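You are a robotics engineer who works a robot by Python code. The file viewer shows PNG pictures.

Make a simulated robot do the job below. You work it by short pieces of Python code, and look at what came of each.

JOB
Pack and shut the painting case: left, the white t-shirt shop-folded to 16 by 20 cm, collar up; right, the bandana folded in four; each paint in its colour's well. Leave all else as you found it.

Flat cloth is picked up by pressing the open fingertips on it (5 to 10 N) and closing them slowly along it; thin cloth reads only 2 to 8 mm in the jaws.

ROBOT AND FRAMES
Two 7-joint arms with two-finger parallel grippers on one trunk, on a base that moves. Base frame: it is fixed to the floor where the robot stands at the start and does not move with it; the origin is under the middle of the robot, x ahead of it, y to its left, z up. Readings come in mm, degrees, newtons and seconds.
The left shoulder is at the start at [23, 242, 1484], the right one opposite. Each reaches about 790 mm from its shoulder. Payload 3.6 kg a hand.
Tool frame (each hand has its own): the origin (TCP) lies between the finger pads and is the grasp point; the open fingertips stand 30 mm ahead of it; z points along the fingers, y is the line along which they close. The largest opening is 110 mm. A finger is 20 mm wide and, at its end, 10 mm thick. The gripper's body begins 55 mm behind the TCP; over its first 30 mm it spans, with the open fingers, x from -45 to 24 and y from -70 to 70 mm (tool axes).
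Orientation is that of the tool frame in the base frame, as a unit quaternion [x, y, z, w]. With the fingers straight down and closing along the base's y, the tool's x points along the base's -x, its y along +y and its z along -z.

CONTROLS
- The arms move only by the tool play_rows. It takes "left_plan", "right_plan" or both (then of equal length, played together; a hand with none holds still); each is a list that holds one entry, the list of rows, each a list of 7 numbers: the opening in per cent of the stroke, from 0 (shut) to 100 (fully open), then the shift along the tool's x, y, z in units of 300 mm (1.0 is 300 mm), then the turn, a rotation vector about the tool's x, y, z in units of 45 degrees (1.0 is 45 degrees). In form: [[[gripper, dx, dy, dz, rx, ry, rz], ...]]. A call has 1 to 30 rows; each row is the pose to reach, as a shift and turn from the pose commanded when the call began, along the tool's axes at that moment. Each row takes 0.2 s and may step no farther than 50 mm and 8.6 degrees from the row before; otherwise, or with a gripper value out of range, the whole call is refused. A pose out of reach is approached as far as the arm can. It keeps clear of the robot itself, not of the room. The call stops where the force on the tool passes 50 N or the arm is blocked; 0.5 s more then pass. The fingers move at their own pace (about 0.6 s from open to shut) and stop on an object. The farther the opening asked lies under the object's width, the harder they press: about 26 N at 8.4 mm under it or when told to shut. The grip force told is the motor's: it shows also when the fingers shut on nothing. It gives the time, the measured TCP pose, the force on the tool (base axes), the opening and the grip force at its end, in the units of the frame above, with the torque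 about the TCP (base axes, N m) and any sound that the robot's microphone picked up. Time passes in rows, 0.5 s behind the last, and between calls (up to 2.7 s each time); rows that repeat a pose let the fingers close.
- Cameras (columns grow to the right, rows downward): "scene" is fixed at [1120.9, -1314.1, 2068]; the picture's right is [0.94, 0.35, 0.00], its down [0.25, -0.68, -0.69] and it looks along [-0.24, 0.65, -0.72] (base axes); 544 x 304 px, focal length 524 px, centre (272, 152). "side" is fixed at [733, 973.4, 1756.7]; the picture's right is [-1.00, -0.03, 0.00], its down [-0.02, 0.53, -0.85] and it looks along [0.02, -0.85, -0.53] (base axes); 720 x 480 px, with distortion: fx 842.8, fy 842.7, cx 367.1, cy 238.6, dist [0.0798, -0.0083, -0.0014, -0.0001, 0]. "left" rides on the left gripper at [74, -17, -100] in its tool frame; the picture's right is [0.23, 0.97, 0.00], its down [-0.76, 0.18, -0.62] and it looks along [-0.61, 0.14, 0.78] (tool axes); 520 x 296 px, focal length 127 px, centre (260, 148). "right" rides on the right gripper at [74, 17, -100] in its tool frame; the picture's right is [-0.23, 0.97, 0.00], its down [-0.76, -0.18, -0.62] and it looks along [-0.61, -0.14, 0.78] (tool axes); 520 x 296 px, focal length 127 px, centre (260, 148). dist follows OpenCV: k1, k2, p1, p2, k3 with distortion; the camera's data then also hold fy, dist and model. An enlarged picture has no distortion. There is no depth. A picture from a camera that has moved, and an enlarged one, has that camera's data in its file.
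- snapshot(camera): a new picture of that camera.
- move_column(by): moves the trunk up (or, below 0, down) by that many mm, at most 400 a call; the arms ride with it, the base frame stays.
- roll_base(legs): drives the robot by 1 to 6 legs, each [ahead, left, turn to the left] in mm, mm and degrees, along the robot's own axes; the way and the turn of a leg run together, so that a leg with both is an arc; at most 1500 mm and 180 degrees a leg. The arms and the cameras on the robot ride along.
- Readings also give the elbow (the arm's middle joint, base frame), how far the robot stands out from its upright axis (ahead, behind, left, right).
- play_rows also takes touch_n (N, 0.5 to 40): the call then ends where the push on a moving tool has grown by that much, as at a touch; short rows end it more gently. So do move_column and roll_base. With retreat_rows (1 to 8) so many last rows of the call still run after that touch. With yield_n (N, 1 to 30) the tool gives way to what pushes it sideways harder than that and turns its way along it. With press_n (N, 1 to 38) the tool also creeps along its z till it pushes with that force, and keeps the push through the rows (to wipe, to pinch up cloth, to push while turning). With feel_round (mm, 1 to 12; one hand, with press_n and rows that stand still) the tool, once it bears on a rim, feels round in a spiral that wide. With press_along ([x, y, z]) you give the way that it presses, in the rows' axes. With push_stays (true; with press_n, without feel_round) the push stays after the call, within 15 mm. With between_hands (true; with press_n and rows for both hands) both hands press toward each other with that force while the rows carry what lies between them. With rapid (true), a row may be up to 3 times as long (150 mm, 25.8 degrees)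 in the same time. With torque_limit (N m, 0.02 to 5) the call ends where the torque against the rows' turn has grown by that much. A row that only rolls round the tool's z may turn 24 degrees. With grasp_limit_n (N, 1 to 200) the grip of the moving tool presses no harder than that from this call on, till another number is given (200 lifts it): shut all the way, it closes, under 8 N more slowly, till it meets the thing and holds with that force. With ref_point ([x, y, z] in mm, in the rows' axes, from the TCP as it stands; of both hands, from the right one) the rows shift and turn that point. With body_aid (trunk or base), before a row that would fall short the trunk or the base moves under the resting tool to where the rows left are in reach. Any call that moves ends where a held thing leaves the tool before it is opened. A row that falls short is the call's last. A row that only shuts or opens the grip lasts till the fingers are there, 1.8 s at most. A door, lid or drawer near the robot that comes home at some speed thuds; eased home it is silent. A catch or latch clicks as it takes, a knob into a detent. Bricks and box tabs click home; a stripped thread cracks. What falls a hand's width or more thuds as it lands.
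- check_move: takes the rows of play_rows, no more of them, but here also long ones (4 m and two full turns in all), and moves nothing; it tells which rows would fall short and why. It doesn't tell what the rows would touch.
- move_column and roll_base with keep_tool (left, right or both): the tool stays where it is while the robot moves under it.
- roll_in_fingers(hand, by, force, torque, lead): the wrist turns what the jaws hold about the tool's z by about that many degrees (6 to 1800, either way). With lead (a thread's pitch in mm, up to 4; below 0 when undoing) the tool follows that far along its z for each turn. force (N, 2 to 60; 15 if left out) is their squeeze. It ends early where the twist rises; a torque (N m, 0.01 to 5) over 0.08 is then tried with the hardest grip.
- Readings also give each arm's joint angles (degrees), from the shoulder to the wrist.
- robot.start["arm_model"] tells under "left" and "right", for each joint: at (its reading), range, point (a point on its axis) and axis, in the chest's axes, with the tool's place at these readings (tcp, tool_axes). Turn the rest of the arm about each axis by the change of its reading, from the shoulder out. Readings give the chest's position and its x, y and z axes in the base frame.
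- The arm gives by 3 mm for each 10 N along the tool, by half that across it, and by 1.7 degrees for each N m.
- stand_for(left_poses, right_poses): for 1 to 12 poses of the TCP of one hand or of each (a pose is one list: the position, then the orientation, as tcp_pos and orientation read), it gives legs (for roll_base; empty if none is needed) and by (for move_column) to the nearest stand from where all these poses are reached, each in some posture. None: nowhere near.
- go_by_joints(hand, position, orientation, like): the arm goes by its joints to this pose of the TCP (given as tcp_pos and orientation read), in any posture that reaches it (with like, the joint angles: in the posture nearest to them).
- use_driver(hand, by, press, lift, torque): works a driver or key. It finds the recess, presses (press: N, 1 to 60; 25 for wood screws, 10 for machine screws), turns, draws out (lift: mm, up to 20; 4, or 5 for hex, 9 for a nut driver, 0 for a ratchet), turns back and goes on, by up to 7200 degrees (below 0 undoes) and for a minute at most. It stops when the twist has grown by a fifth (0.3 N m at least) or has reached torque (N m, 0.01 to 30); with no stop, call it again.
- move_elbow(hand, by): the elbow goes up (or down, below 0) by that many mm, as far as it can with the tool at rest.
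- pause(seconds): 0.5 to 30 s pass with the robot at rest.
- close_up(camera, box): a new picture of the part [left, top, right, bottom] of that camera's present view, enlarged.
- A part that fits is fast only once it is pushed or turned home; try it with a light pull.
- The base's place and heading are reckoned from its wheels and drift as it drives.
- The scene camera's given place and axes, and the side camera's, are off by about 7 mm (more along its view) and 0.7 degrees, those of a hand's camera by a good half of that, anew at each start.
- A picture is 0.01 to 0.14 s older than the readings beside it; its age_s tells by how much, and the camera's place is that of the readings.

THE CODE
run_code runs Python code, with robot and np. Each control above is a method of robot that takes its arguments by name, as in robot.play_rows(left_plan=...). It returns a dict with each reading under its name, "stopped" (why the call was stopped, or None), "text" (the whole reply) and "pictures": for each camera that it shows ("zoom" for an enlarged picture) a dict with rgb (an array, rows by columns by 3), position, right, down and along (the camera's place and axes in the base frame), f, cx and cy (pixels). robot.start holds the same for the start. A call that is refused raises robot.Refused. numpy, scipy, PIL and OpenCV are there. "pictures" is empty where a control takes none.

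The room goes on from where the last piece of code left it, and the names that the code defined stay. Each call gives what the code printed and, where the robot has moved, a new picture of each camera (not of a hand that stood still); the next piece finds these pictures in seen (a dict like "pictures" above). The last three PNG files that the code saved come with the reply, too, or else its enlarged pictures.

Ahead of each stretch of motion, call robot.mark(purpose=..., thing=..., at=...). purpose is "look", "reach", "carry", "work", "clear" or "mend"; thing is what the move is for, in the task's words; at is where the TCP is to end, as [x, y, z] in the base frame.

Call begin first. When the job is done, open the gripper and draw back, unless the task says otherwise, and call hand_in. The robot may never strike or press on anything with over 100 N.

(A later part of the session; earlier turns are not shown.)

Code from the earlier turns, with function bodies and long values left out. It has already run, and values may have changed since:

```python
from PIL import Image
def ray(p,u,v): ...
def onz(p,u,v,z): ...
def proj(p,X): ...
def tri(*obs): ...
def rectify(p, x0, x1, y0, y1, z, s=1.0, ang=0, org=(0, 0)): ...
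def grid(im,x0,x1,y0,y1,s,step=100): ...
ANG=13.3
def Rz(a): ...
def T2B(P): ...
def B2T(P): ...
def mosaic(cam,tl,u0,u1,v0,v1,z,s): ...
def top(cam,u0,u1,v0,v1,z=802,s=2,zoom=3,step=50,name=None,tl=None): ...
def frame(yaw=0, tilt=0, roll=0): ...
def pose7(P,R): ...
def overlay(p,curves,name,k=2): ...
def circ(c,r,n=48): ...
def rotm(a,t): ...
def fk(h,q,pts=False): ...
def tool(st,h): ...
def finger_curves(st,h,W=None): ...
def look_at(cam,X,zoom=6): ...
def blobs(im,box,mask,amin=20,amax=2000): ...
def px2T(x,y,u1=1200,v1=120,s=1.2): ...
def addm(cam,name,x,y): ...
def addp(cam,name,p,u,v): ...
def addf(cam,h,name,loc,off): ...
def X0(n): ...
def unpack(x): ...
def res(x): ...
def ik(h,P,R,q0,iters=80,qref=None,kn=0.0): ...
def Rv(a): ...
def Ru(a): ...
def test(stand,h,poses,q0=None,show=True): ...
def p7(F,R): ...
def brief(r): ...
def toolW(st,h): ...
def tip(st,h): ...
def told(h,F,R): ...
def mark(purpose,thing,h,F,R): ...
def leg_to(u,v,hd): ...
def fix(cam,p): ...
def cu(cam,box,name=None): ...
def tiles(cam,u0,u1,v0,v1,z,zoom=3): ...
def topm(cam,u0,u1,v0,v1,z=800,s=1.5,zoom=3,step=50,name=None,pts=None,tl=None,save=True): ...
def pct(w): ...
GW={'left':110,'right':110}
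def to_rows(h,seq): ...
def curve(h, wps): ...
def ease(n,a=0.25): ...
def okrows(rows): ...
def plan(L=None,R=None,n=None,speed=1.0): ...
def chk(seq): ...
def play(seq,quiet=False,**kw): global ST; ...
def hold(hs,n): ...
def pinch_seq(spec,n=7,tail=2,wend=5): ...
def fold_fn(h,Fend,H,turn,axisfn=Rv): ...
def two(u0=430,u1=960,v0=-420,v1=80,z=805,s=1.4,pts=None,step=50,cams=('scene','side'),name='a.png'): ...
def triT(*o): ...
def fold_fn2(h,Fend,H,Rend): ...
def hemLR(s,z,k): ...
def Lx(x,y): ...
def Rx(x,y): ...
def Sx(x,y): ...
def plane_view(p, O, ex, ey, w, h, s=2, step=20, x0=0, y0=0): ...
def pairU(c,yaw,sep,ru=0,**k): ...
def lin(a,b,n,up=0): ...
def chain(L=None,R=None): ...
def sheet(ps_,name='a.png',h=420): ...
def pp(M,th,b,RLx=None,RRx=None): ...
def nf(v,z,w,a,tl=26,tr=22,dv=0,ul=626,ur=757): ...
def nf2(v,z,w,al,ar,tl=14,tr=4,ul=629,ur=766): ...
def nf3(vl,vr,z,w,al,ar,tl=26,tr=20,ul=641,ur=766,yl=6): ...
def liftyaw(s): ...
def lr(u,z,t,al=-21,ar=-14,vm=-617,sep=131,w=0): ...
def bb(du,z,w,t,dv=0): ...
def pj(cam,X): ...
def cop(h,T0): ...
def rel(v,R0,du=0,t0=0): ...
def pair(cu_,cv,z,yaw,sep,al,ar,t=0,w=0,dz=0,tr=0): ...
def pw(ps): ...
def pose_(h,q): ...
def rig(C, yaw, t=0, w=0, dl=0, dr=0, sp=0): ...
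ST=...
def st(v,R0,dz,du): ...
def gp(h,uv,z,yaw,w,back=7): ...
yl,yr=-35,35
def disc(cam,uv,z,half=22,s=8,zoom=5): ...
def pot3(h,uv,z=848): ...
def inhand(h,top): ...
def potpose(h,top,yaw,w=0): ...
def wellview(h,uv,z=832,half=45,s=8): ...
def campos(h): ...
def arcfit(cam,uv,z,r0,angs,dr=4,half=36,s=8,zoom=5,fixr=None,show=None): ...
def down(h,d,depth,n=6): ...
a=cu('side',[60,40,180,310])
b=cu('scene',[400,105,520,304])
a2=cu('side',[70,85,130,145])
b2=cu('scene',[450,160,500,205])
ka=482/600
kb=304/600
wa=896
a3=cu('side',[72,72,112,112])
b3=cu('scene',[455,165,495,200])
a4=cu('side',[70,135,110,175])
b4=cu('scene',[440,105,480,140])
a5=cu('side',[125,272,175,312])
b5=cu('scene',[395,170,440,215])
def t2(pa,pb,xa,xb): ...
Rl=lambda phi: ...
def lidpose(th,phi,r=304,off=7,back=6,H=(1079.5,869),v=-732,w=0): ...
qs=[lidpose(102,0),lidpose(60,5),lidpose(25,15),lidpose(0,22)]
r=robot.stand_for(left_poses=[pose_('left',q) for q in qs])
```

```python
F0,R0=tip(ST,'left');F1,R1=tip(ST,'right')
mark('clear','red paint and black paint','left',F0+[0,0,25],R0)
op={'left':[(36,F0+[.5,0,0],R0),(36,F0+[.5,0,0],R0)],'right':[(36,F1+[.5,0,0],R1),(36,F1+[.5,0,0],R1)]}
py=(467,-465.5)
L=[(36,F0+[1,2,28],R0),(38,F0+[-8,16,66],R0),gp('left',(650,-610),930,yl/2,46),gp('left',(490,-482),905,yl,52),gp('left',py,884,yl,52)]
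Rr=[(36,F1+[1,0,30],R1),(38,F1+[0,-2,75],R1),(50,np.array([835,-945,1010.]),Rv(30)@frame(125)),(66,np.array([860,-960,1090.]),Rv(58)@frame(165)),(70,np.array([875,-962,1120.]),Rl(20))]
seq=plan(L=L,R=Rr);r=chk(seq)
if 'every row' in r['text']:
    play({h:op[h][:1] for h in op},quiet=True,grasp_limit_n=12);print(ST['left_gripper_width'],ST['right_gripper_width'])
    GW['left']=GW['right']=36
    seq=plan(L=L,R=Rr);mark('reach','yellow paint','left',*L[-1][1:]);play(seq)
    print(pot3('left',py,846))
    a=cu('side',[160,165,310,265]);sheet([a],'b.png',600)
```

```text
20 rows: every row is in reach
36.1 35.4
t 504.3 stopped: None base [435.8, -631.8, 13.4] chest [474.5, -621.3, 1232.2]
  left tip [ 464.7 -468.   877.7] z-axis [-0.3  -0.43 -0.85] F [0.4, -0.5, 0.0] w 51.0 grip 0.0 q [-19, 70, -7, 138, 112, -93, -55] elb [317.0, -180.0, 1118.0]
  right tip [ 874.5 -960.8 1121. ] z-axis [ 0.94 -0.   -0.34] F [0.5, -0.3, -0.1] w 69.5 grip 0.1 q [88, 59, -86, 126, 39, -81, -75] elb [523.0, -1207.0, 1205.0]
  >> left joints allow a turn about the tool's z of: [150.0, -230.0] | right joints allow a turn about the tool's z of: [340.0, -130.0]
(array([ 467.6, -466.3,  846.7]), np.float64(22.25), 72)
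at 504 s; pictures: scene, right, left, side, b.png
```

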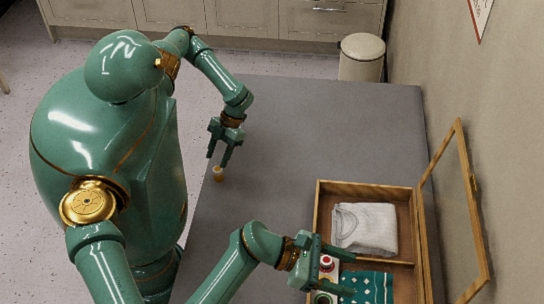

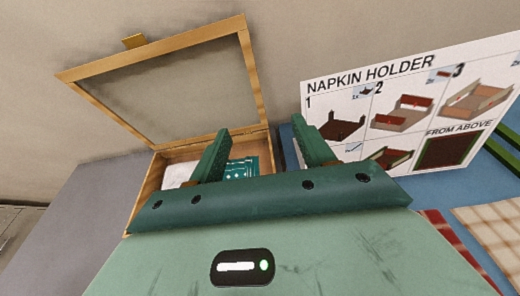

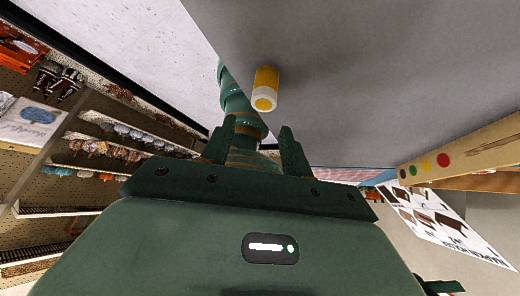

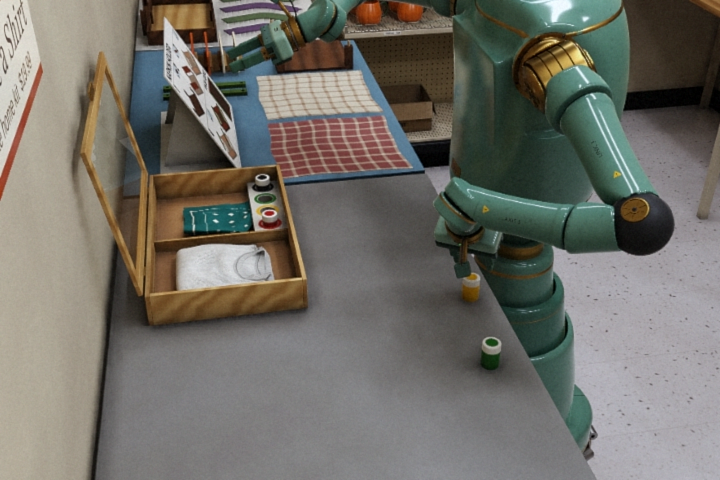

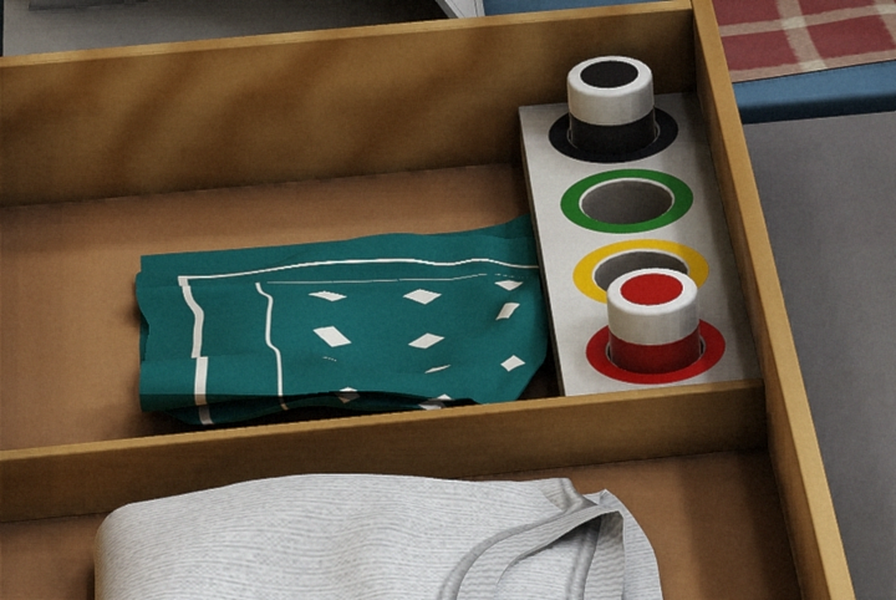

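```python
def fetch(name,p,well,yw):
    seq=plan(L=[gp('left',p,862,yl,51),gp('left',p,840.5,yl,46)],n=5);r=chk(seq)
    if 'every row' not in r['text']: return
    play(seq,quiet=True);play({'left':[(0,*seq['left'][-1][1:])]*2},grasp_limit_n=12)
    t,d,n=pot3('left',p,846.5);print(t,d,n)
    if not 29<ST['left_gripper_width']<33 or n<60: return
    inhand('left',t);u,v=well;a_=np.array(p);b_=np.array(well);e=(b_-a_)/np.linalg.norm(b_-a_)
    L=[potpose('left',(*(a_+3*e),885),yl),potpose('left',(*(a_+75*e),935),yl*.8),potpose('left',(*((a_+b_)/2+30*e),955),(yl+yw)*.4),potpose('left',(*(b_-16*e),943),yw),potpose('left',(u,v,914),yw),potpose('left',(u,v,891),yw)]
    seq=plan(L=L);r=chk(seq)
    if 'every row' not in r['text']: return
    mark('carry',name,'left',*potpose('left',(u,v,856),yw)[1:]);play(seq)
    Image.fromarray(wellview('left',well)).save('a.png');return True
fetch('yellow paint',(467.6,-466.3),(821.2,-815.8),4)
print('ring',arcfit('left',(821.2,-815.8),832,24.4,np.r_[np.arange(-12,40,3),np.arange(150,225,3)],dr=3),campos('left').round(1));print('top',pot3('left',(821.2,-815.8),891))
Image.fromarray(wellview('left',(821.2,-815.8))).save('a.png')
```

```text
5 rows: every row is in reach
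t 506.5 stopped: None base [435.8, -631.8, 13.4] chest [474.5, -621.4, 1232.2]
  left tip [ 465.6 -469.2  835.1] z-axis [-0.3  -0.43 -0.85] F [0.7, -0.1, 1.2] w 31.2 grip 4.3 q [-16, 64, -14, 132, 107, -94, -59] elb [309.0, -195.0, 1085.0]
  right tip [ 874.2 -960.9 1120.8] z-axis [ 0.94 -0.   -0.34] F [0.6, -0.3, 0.1] w 69.5 grip 0.1 q [88, 59, -86, 126, 39, -81, -75] elb [523.0, -1207.0, 1205.0]
  >> left joints allow a turn about the tool's z of: [120.0, -230.0]
[ 467.6 -465.9  847. ] 22.27 72
left [ -3.   -0.3 -12.1] [-0.528 -0.003 -0.849]
17 rows: every row is in reach
t 510.3 stopped: None base [435.8, -631.8, 13.4] chest [475.0, -621.6, 1231.9]
  left tip [ 821.2 -820.8  879.1] z-axis [ 0.03 -0.53 -0.85] F [0.2, 0.4, 0.7] w 31.0 grip 10.3 q [57, -5, -48, 59, 82, -90, -17] elb [589.0, -520.0, 1048.0]
  right tip [ 874.6 -961.2 1120.6] z-axis [ 0.94 -0.   -0.34] F [0.5, -0.3, -0.2] w 69.5 grip 0.0 q [88, 59, -86, 126, 39, -81, -75] elb [523.0, -1207.0, 1205.0]
  >> left joints allow a turn about the tool's z of: [150.0, -190.0]
ring (array([ 821.58, -815.33]), np.float64(48.63), 0.04) [ 797.3 -692.9  951.2]
top (array([ 820. , -816.8,  891.2]), np.float64(22.16), 71)
at 510 s; pictures: scene, left, side, a.png
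```

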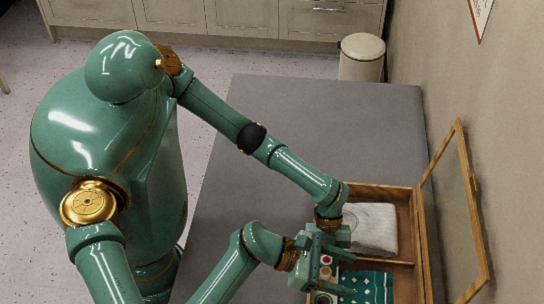

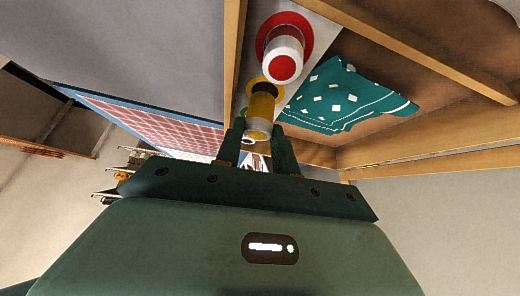

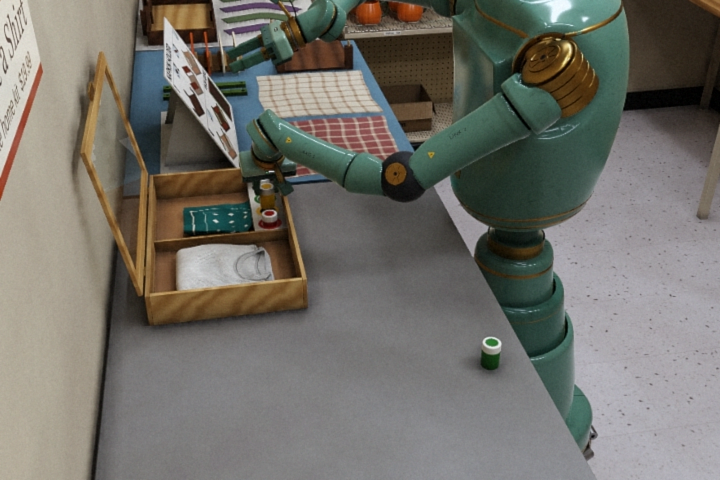

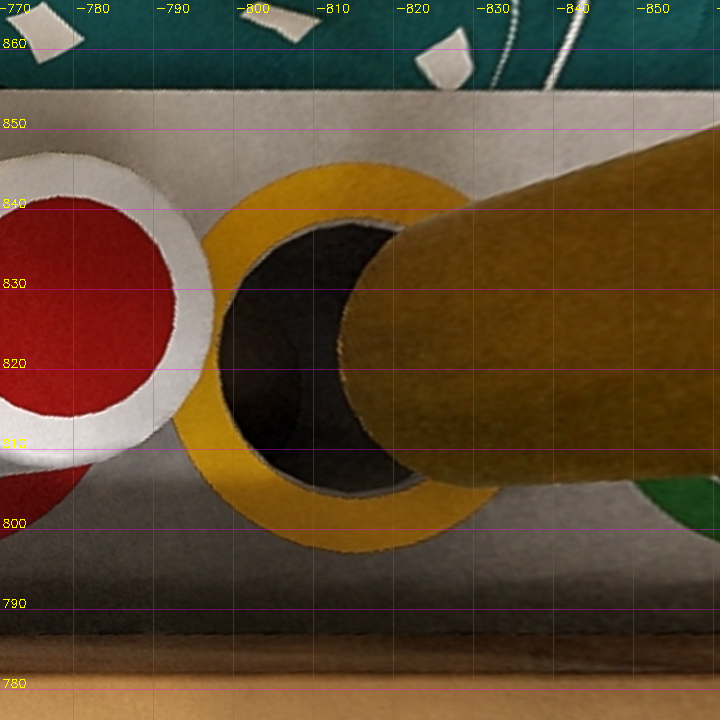

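```python
z0=tip(ST,'left')[0][2];play({'left':down('left',(1.6,1.1),39)},touch_n=4);print(round(z0-tip(ST,'left')[0][2],1))
c=cu('left',[190,55,330,160]);sheet([c],'b.png',520)
```

```text
t 512.6 stopped: stopped in row 6 (left hand): the force on the tool changed by as much as was asked; the commanded pose now lies on the row's line, as far along as the tool got base [435.8, -631.8, 13.4] chest [474.7, -621.4, 1231.8]
  left tip [ 822.3 -820.   845.2] z-axis [ 0.03 -0.53 -0.85] F [-0.4, -0.1, 1.1] w 31.0 grip 10.1 q [55, -6, -48, 54, 79, -85, -24] elb [583.0, -526.0, 1042.0]
  right tip [ 874.3 -960.9 1120.8] z-axis [ 0.94 -0.   -0.34] F [0.6, 0.0, 0.0] w 69.5 grip 0.1 q [88, 59, -86, 126, 39, -81, -75] elb [523.0, -1207.0, 1205.0]
  >> left joints allow a turn about the tool's z of: [150.0, -200.0] | stopped in row 6 (left hand): the force on the tool changed by as much as was asked; the commanded pose now lies on the row's line, as far along as the tool got
34.0
at 513 s; pictures: scene, left, side, b.png
```

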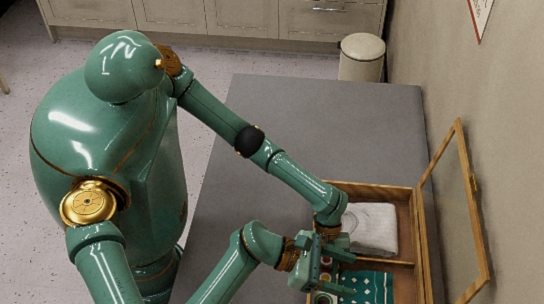

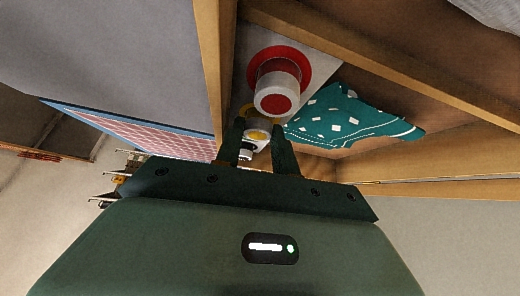

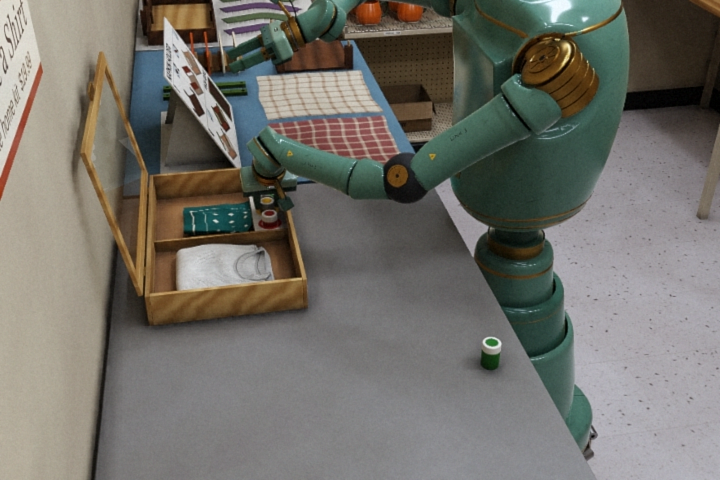

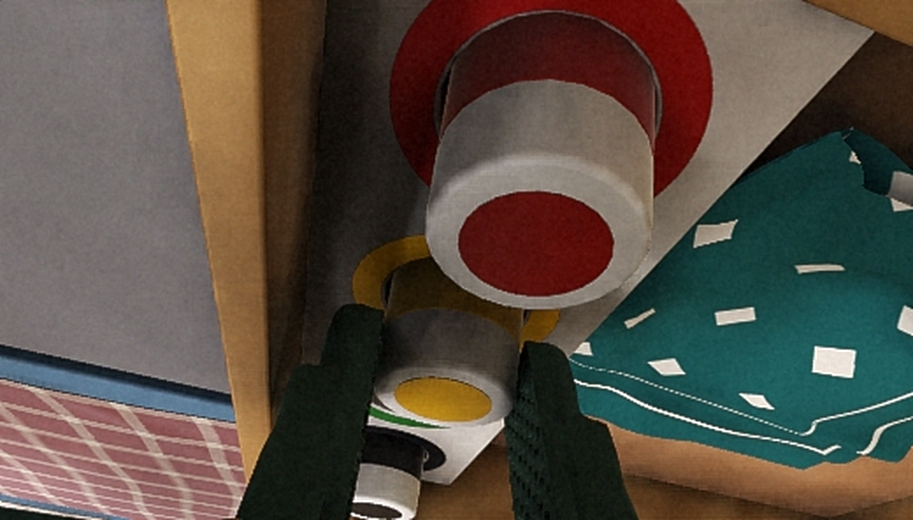

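```python
F0,R0=tip(ST,'left');pg=(492,-272.5)
mark('clear','yellow paint','left',F0+[0,0,25],R0)
play({'left':[(36,F0+[.5,0,0],R0)]},quiet=True)
L=[(36,F0+[1,2,28],R0),(38,F0+[-8,16,66],R0),gp('left',(660,-545),935,yl/2,46),gp('left',(510,-300),905,yl,52),gp('left',pg,884,yl,52)]
seq=plan(L=L);r=chk(seq)
if 'every row' in r['text']:
    mark('reach','green paint','left',*L[-1][1:]);play(seq);print(pot3('left',pg,846))
    chain(L=[gp('left',(660,-545),935,yl/2,46),gp('left',(821.5,-870),935,4,46),gp('left',(821.5,-870),846,4,46)])
    a=cu('side',[160,165,310,265]);sheet([a],'b.png',600)
```

```text
21 rows: every row is in reach
t 517.7 stopped: None base [435.7, -631.8, 13.4] chest [474.5, -621.2, 1231.8]
  left tip [ 488.6 -275.8  879.3] z-axis [-0.3  -0.44 -0.85] F [0.6, -0.4, 0.0] w 51.0 grip 0.1 q [-38, 63, 31, 109, 136, -122, -79] elb [266.0, -187.0, 1121.0]
  right tip [ 874.3 -960.8 1120.9] z-axis [ 0.94 -0.   -0.34] F [0.6, -0.5, -0.1] w 69.5 grip 0.1 q [88, 59, -86, 126, 39, -81, -75] elb [523.0, -1207.0, 1205.0]
  >> left joints allow a turn about the tool's z of: [120.0, -260.0]
(array([ 491.4, -272.2,  845.4]), np.float64(21.97), 72)
3 rows: every row is in reach
at 518 s; pictures: scene, left, side, b.png
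```

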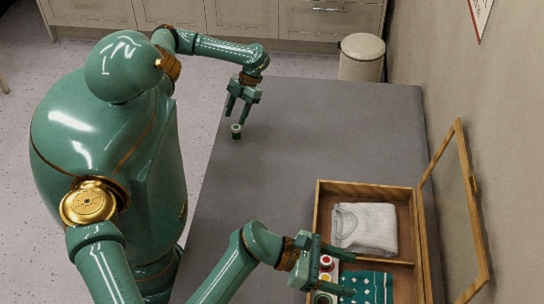

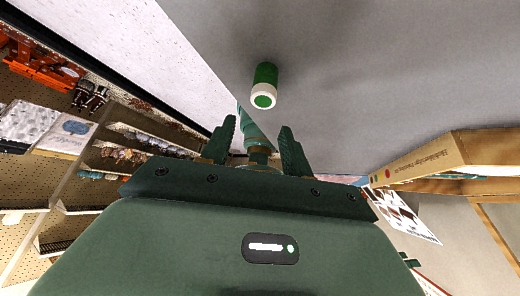

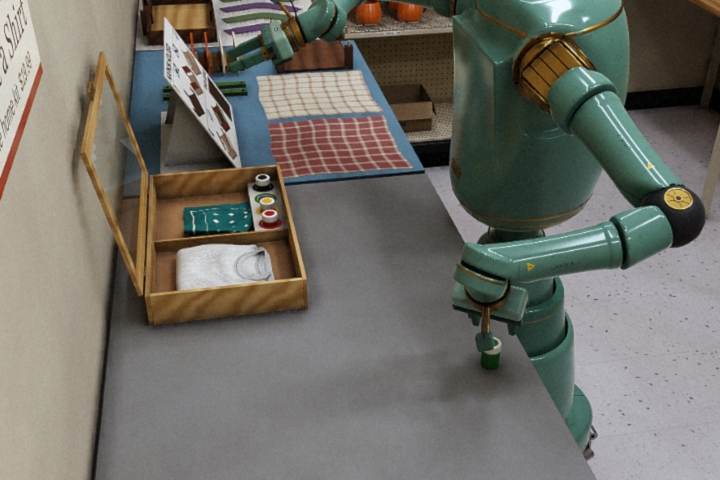

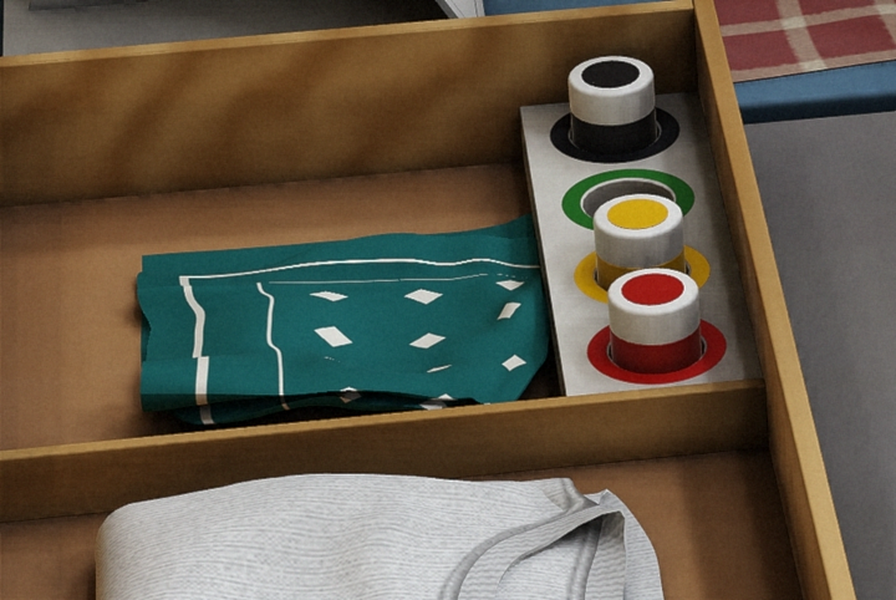

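```python
ok=fetch('green paint',(491.4,-272.2),(822,-869.6),4)
if ok:
    print('ring',arcfit('left',(822,-869.6),832,24.4,np.r_[np.arange(-12,40,3),np.arange(150,225,3)],dr=3),campos('left').round(1));print('top',pot3('left',(822,-869.6),891))
    Image.fromarray(wellview('left',(822,-869.6))).save('a.png')
```

```text
5 rows: every row is in reach
t 519.9 stopped: None base [435.8, -631.8, 13.4] chest [474.5, -621.3, 1231.8]
  left tip [ 489.8 -274.7  834.9] z-axis [-0.3  -0.43 -0.85] F [0.0, -0.3, 1.5] w 31.2 grip 3.8 q [-30, 60, 21, 104, 128, -118, -84] elb [272.0, -196.0, 1097.0]
  right tip [ 874.3 -960.8 1120.9] z-axis [ 0.94 -0.   -0.34] F [0.5, -0.2, -0.1] w 69.5 grip 0.0 q [88, 59, -86, 126, 39, -81, -75] elb [523.0, -1207.0, 1205.0]
  >> left joints allow a turn about the tool's z of: [110.0, -270.0]
[ 492.  -272.   846.3] 22.02 72
left [ -3.    0.2 -11.5] [-0.526 -0.001 -0.85 ]
22 rows: every row is in reach
t 524.9 stopped: None base [435.8, -631.8, 13.4] chest [474.9, -621.6, 1232.3]
  left tip [ 822.4 -872.8  879.1] z-axis [ 0.03 -0.53 -0.85] F [0.2, 0.0, 0.7] w 31.0 grip 9.6 q [62, -13, -51, 46, 80, -83, -21] elb [594.0, -566.0, 1076.0]
  right tip [ 874.6 -961.1 1120.6] z-axis [ 0.94 -0.   -0.34] F [0.6, -0.2, -0.2] w 69.5 grip 0.0 q [88, 59, -86, 126, 39, -81, -75] elb [523.0, -1207.0, 1205.0]
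  >> left joints allow a turn about the tool's z of: [150.0, -190.0]
ring (array([ 820.82, -868.96]), np.float64(48.83), 0.04) [ 797.8 -745.1  951.3]
top (array([ 821.4, -868.8,  890.8]), np.float64(22.04), 70)
at 525 s; pictures: scene, left, side, a.png
```

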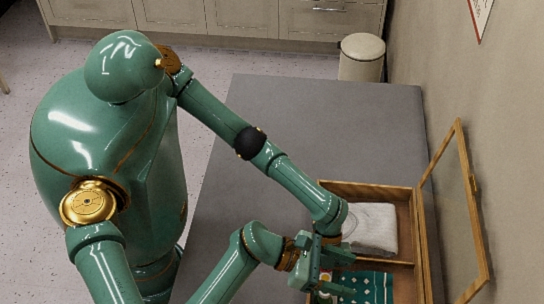

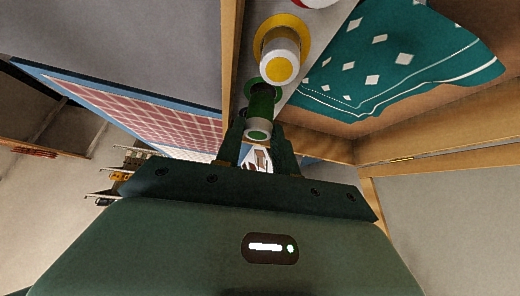

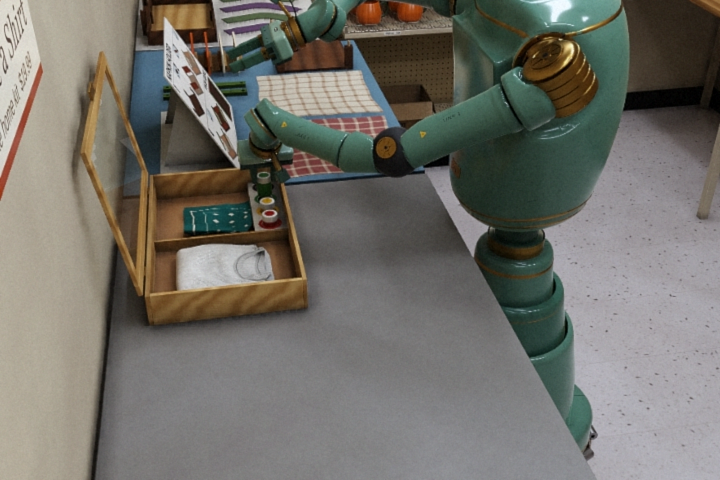

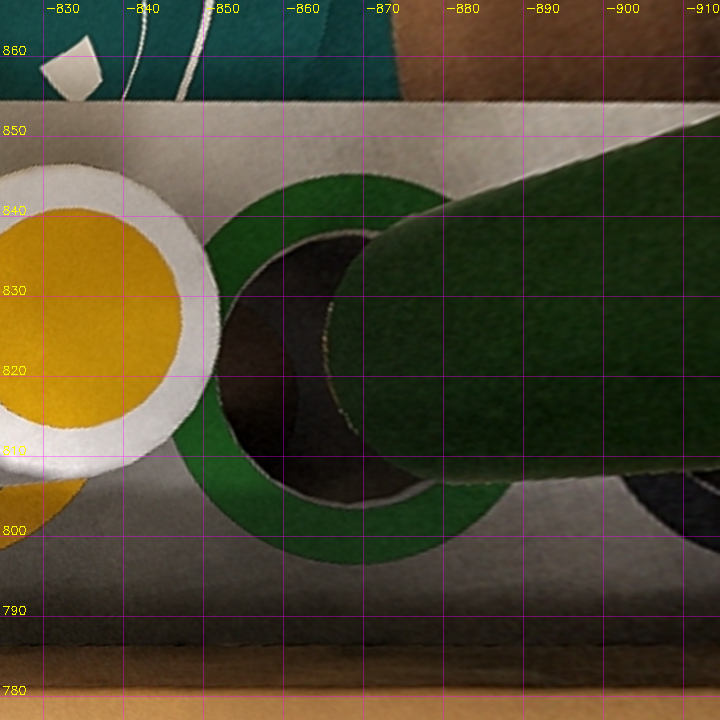

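```python
z0=tip(ST,'left')[0][2];seq={'left':down('left',(-0.6,-0.1),38.5)};r=chk(seq)
if 'every row' in r['text']:
    play(seq,touch_n=4);print(round(z0-tip(ST,'left')[0][2],1))
    c=cu('left',[190,55,330,160]);sheet([c],'b.png',520)
```

```text
6 rows: every row is in reach
t 527.1 stopped: stopped in row 6 (left hand): the force on the tool changed by as much as was asked; the commanded pose now lies on the row's line, as far along as the tool got base [435.8, -631.8, 13.4] chest [474.7, -621.6, 1232.2]
  left tip [ 822.  -873.5  845.9] z-axis [ 0.03 -0.53 -0.85] F [-0.2, 0.1, 0.6] w 31.0 grip 10.2 q [60, -15, -51, 39, 78, -77, -28] elb [588.0, -577.0, 1073.0]
  right tip [ 874.4 -961.1 1120.7] z-axis [ 0.94 -0.   -0.34] F [0.3, -0.4, 0.0] w 69.5 grip 0.1 q [88, 59, -86, 126, 39, -81, -75] elb [523.0, -1207.0, 1205.0]
  >> left joints allow a turn about the tool's z of: [140.0, -200.0] | stopped in row 6 (left hand): the force on the tool changed by as much as was asked; the commanded pose now lies on the row's line, as far along as the tool got
33.2
at 527 s; pictures: scene, left, side, b.png
```

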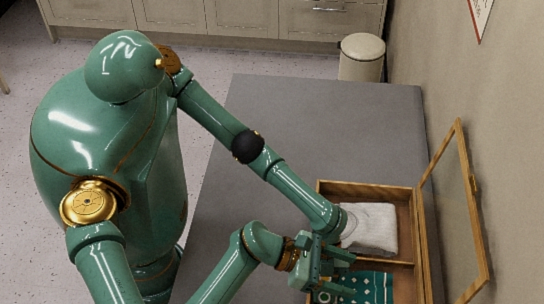

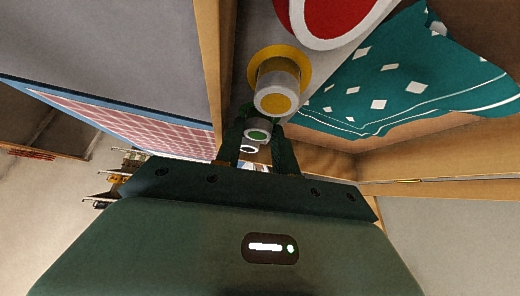

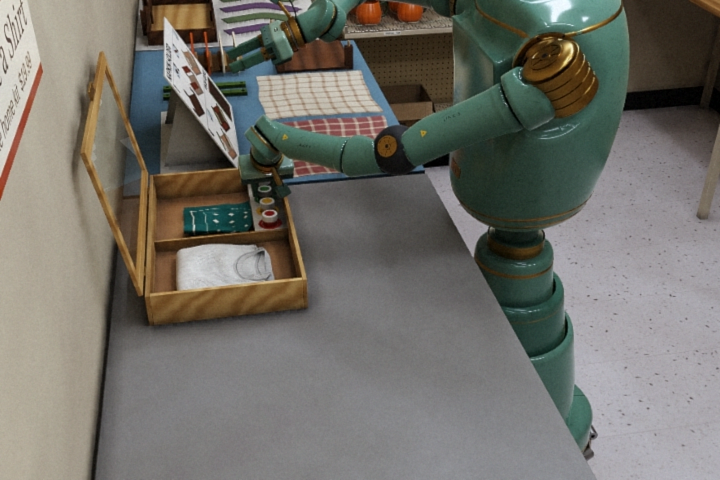

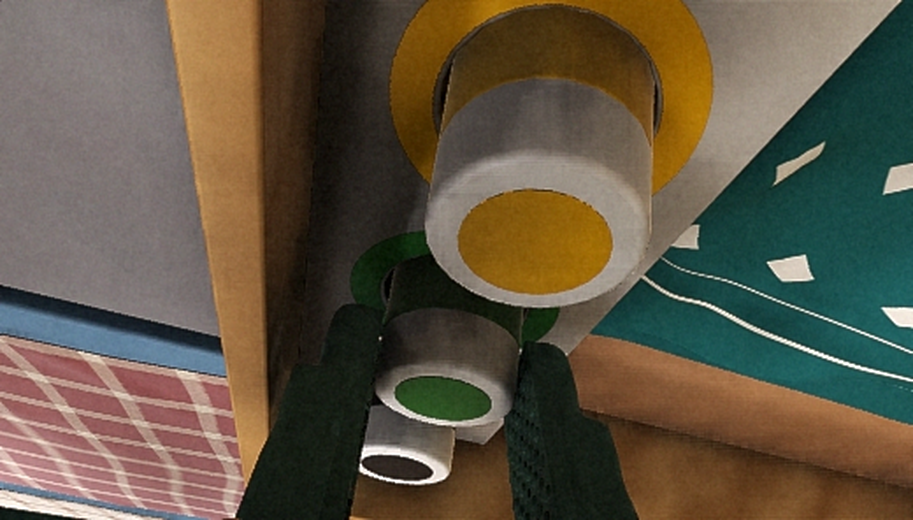

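```python
F0,R0=tip(ST,'left')
L=[(36,F0+[1,2,28],R0),(38,F0+[-8,18,68],R0),gp('left',(725,-650),950,-2,42),gp('left',(660,-440),970,-8,46)]
mark('clear','green paint','left',*L[-1][1:])
play({'left':[(36,F0+[.5,0,0],R0)]},quiet=True)
seq=plan(L=L);r=chk(seq)
if 'every row' in r['text']:
    play(seq)
    two(770,1100,-990,-480,z=820,s=1.9,step=50)
    a=cu('side',[135,160,315,330]);sheet([a],'b.png',900)
```

```text
15 rows: every row is in reach
t 531.2 stopped: None base [435.8, -631.8, 13.4] chest [474.7, -621.3, 1232.1]
  left tip [ 658.  -444.8  964.6] z-axis [-0.07 -0.53 -0.85] F [0.1, -0.1, 0.6] w 45.1 grip 0.1 q [28, 65, -23, 116, 131, -104, -30] elb [416.0, -195.0, 1107.0]
  right tip [ 874.4 -960.9 1120.7] z-axis [ 0.94 -0.   -0.34] F [0.5, -0.4, -0.1] w 69.5 grip 0.0 q [88, 59, -86, 126, 39, -81, -75] elb [523.0, -1207.0, 1205.0]
  >> left joints allow a turn about the tool's z of: [180.0, -210.0]
at 531 s; pictures: scene, left, side, a.png, b.png
```

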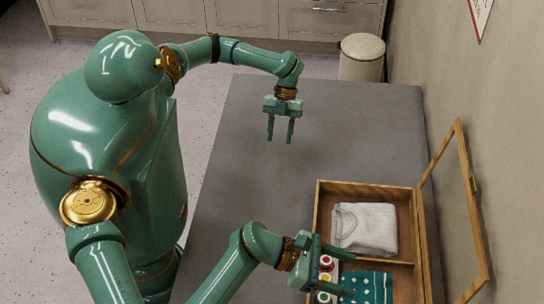

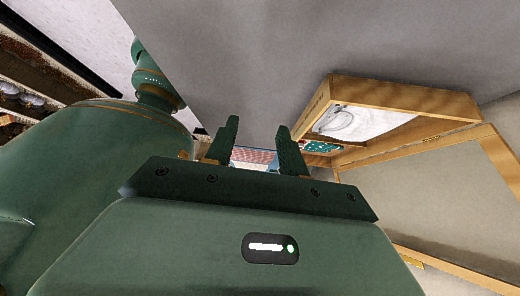

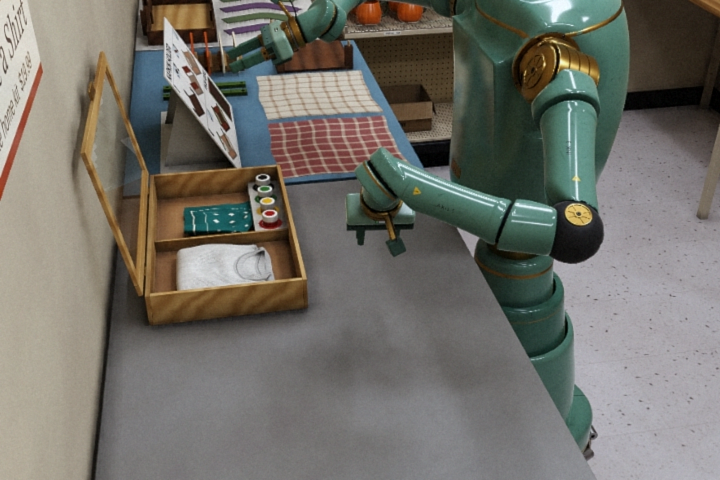

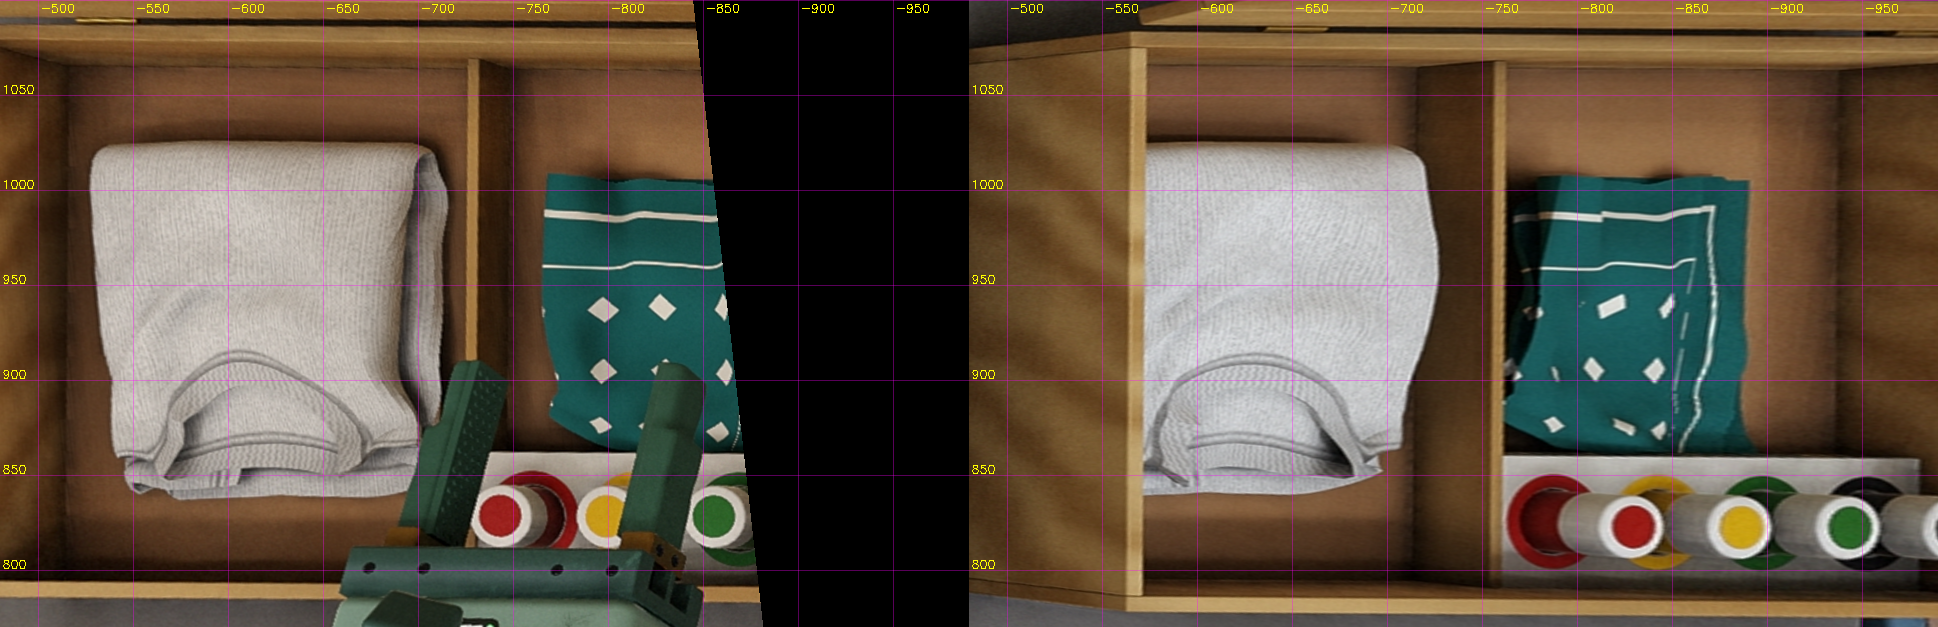

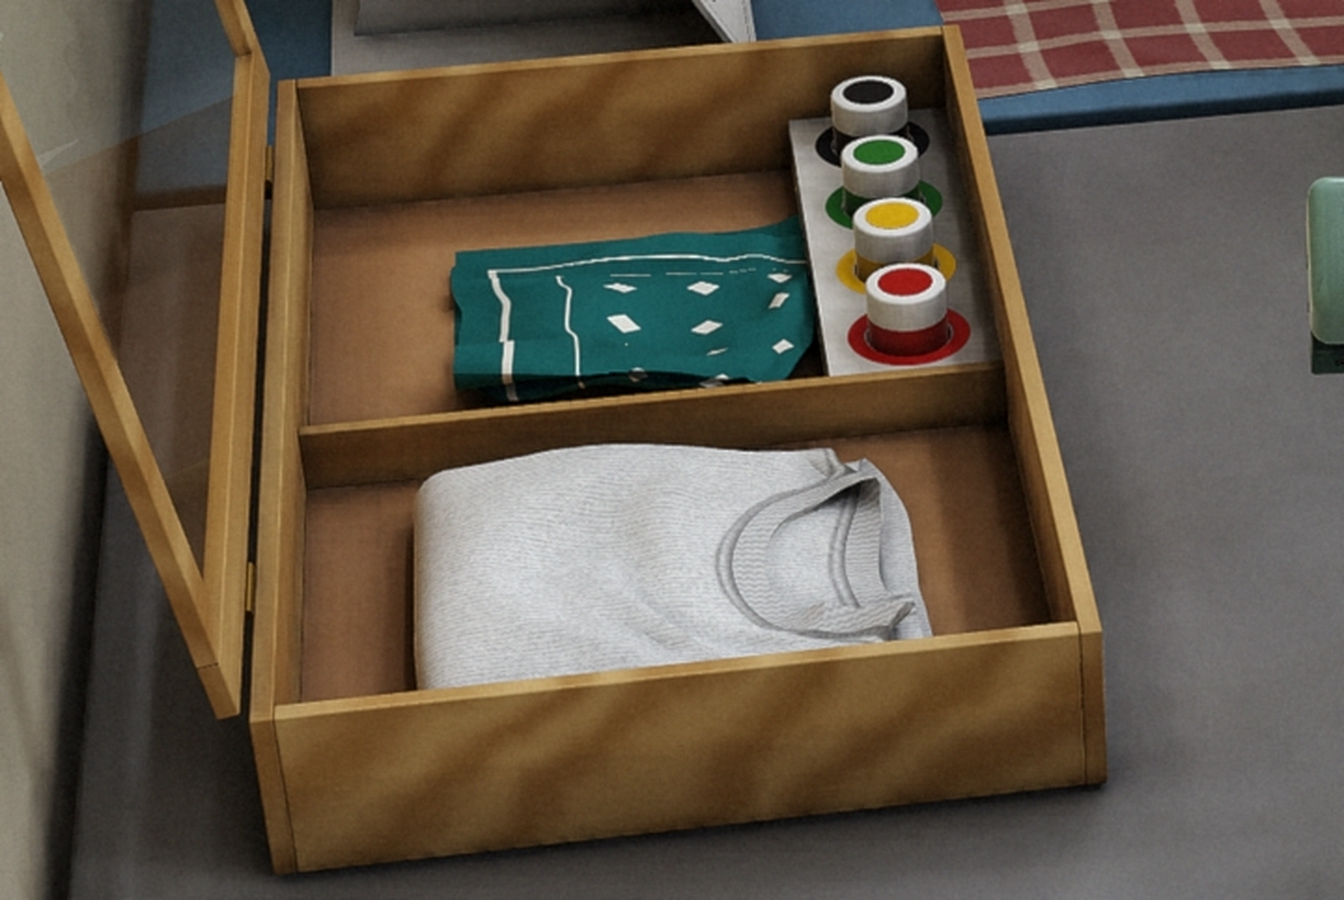

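```python
im=topm('scene',1090,1200,-520,-100,799,3,zoom=4,step=20,save=False)[2];Image.fromarray(im).save('a.png')
H0=(1077.8,868.7)
def lidpose(th,phi,r=305,off=3.7,back=6,H=H0,v=-733,w=0):
    t=np.radians(th);P=np.array([H[0]-r*np.cos(t)+off*np.sin(t),v,H[1]+r*np.sin(t)+off*np.cos(t)]);R=Rl(phi);return (w,P+back*(Rz(-ANG)@R[:,2]),R)
q=lidpose(100,0);print(q[1]);mark('reach','lid of the painting case','right',q[1],q[2])
ST=robot.roll_base(legs=[[0,0,13]]);brief(ST)
r=chain(R=[(70,q[1]+[-50,0,0],q[2]),q,lidpose(80,0),lidpose(60,4),lidpose(40,12),lidpose(20,22),lidpose(0,32)])
```

```text
[1140.40648287 -733.         1168.42386641]
t 534.0 stopped: stopped in leg 1: the robot was blocked (the scanner: something stands in the base's way); the commanded pose is now the measured one base [436.3, -633.1, 16.5] chest [474.2, -618.8, 1232.2]
  left tip [ 642.3 -424.4  965.1] z-axis [-0.04 -0.53 -0.85] F [0.0, -0.2, 0.7] w 45.1 grip 0.1 q [28, 65, -23, 116, 131, -104, -30] elb [387.0, -187.0, 1108.0]
  right tip [ 886.9 -927.7 1120.8] z-axis [ 0.94  0.05 -0.34] F [0.4, -0.3, 0.0] w 69.5 grip 0.0 q [88, 59, -86, 126, 39, -81, -75] elb [550.0, -1193.0, 1205.0]
  >> stops so far: 1 | stopped in leg 1: the robot was blocked (the scanner: something stands in the base's way); the commanded pose is now the measured one
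7 rows: right hand would fall short: row 2 (row 2: the arm is stretched; short by 8.0 mm and 0.0 degrees; another posture of the arm reaches the last pose; with body_aid the robot looks for a place from which the rows are in reach)
at 534 s; pictures: scene, right, left, side, a.png
```

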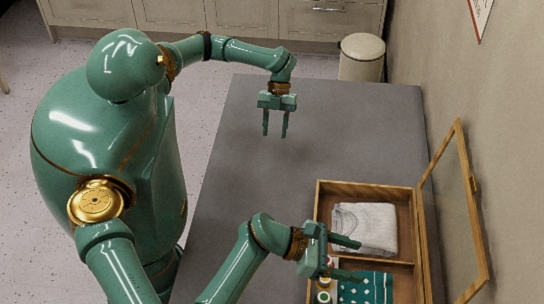

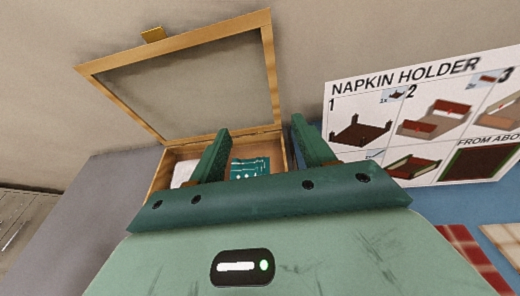

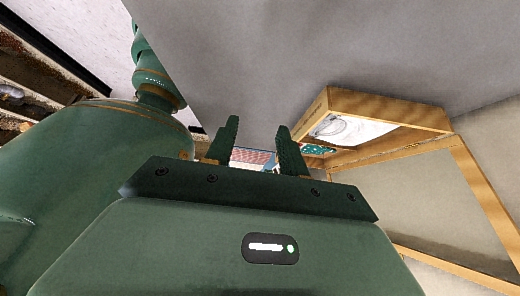

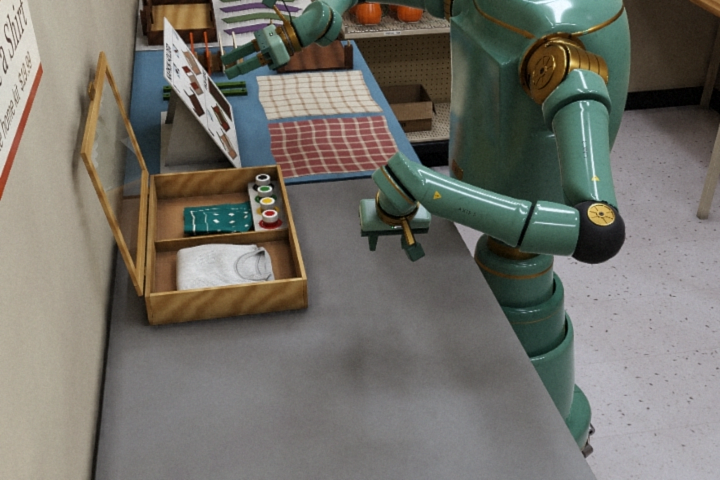

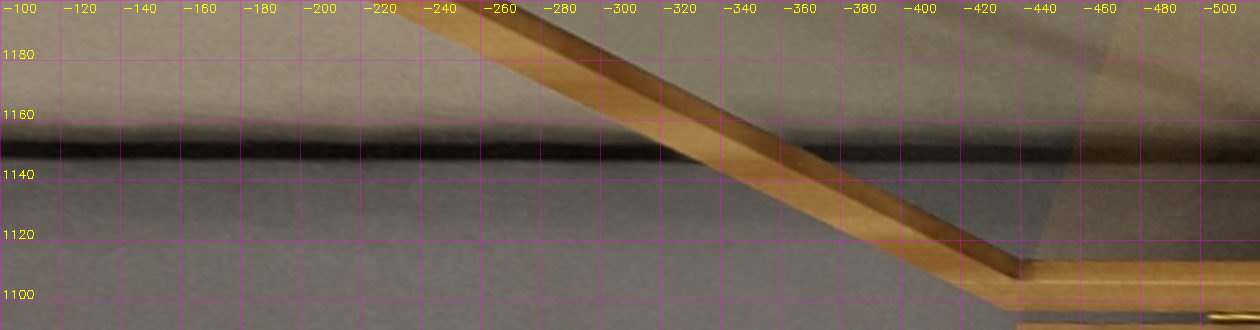

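```python
leg=leg_to(279,-592,3);print(leg)
ST=robot.roll_base(legs=[leg]);brief(ST)
r=chain(R=[(70,q[1]+[-50,0,0],q[2]),(70,q[1]+[10,0,0],q[2]),lidpose(80,0),lidpose(60,4),lidpose(40,12),lidpose(20,22),lidpose(0,32)])
```

```text
[5.145763543954493, 121.89039567286974, -0.1999999999999993]
t 535.9 stopped: None base [407.7, -510.5, 16.4] chest [445.1, -501.4, 1232.1]
  left tip [ 641.6 -304.2  965.4] z-axis [-0.04 -0.53 -0.85] F [0.2, -0.3, 0.6] w 45.1 grip 0.1 q [28, 65, -23, 116, 131, -104, -30] elb [387.0, -66.0, 1108.0]
  right tip [ 885.  -808.2 1120.8] z-axis [ 0.94  0.04 -0.34] F [0.5, -0.4, -0.1] w 69.5 grip 0.0 q [88, 59, -86, 126, 39, -81, -75] elb [548.0, -1072.0, 1205.0]
  >> stops so far: 1
7 rows: every row is in reach
at 536 s; pictures: scene, right, left, side
```

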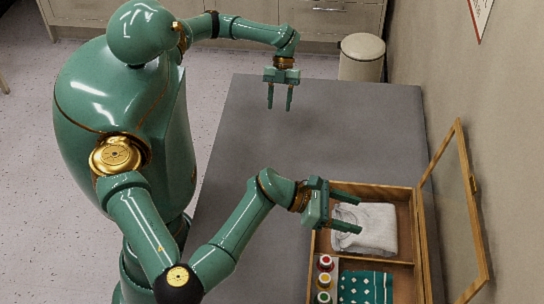

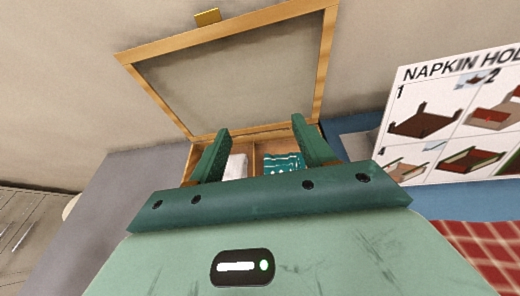

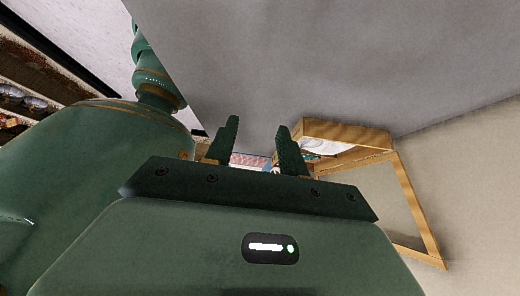

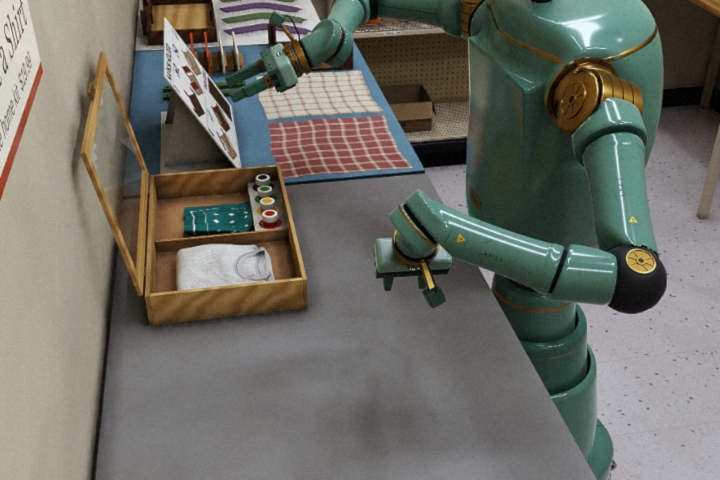

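```python
Rr=[(70,np.array([1010,-752,1160.]),Rl(8)),(70,np.array([1070,-731,1172.]),Rl(0)),(70,np.array([1105,-730,1172.]),Rl(0))]
seq=plan(R=Rr);r=chk(seq)
if 'every row' in r['text']:
    mark('reach','lid of the painting case','right',q[1],q[2]);play(seq)
    d=cu('right',[200,70,320,160]);a=cu('side',[75,65,150,125]);b=cu('scene',[430,150,500,205]);sheet([d],'a.png',700);sheet([a,b],'b.png',600)
```

```text
7 rows: every row is in reach
t 537.7 stopped: None base [407.6, -510.5, 16.4] chest [445.0, -501.0, 1232.3]
  left tip [ 641.7 -303.8  965.3] z-axis [-0.04 -0.53 -0.85] F [0.0, -0.2, 0.6] w 45.1 grip 0.1 q [28, 65, -23, 116, 131, -104, -30] elb [387.0, -66.0, 1108.0]
  right tip [1104.9 -728.4 1171.6] z-axis [ 1.    0.01 -0.  ] F [0.8, -0.3, -0.1] w 69.5 grip 0.0 q [89, 22, -88, 62, 4, -51, -72] elb [653.0, -902.0, 1195.0]
  >> right joints allow a turn about the tool's z of: [360.0, -140.0] | stops so far: 1
at 538 s; pictures: scene, right, side, a.png, b.png
```

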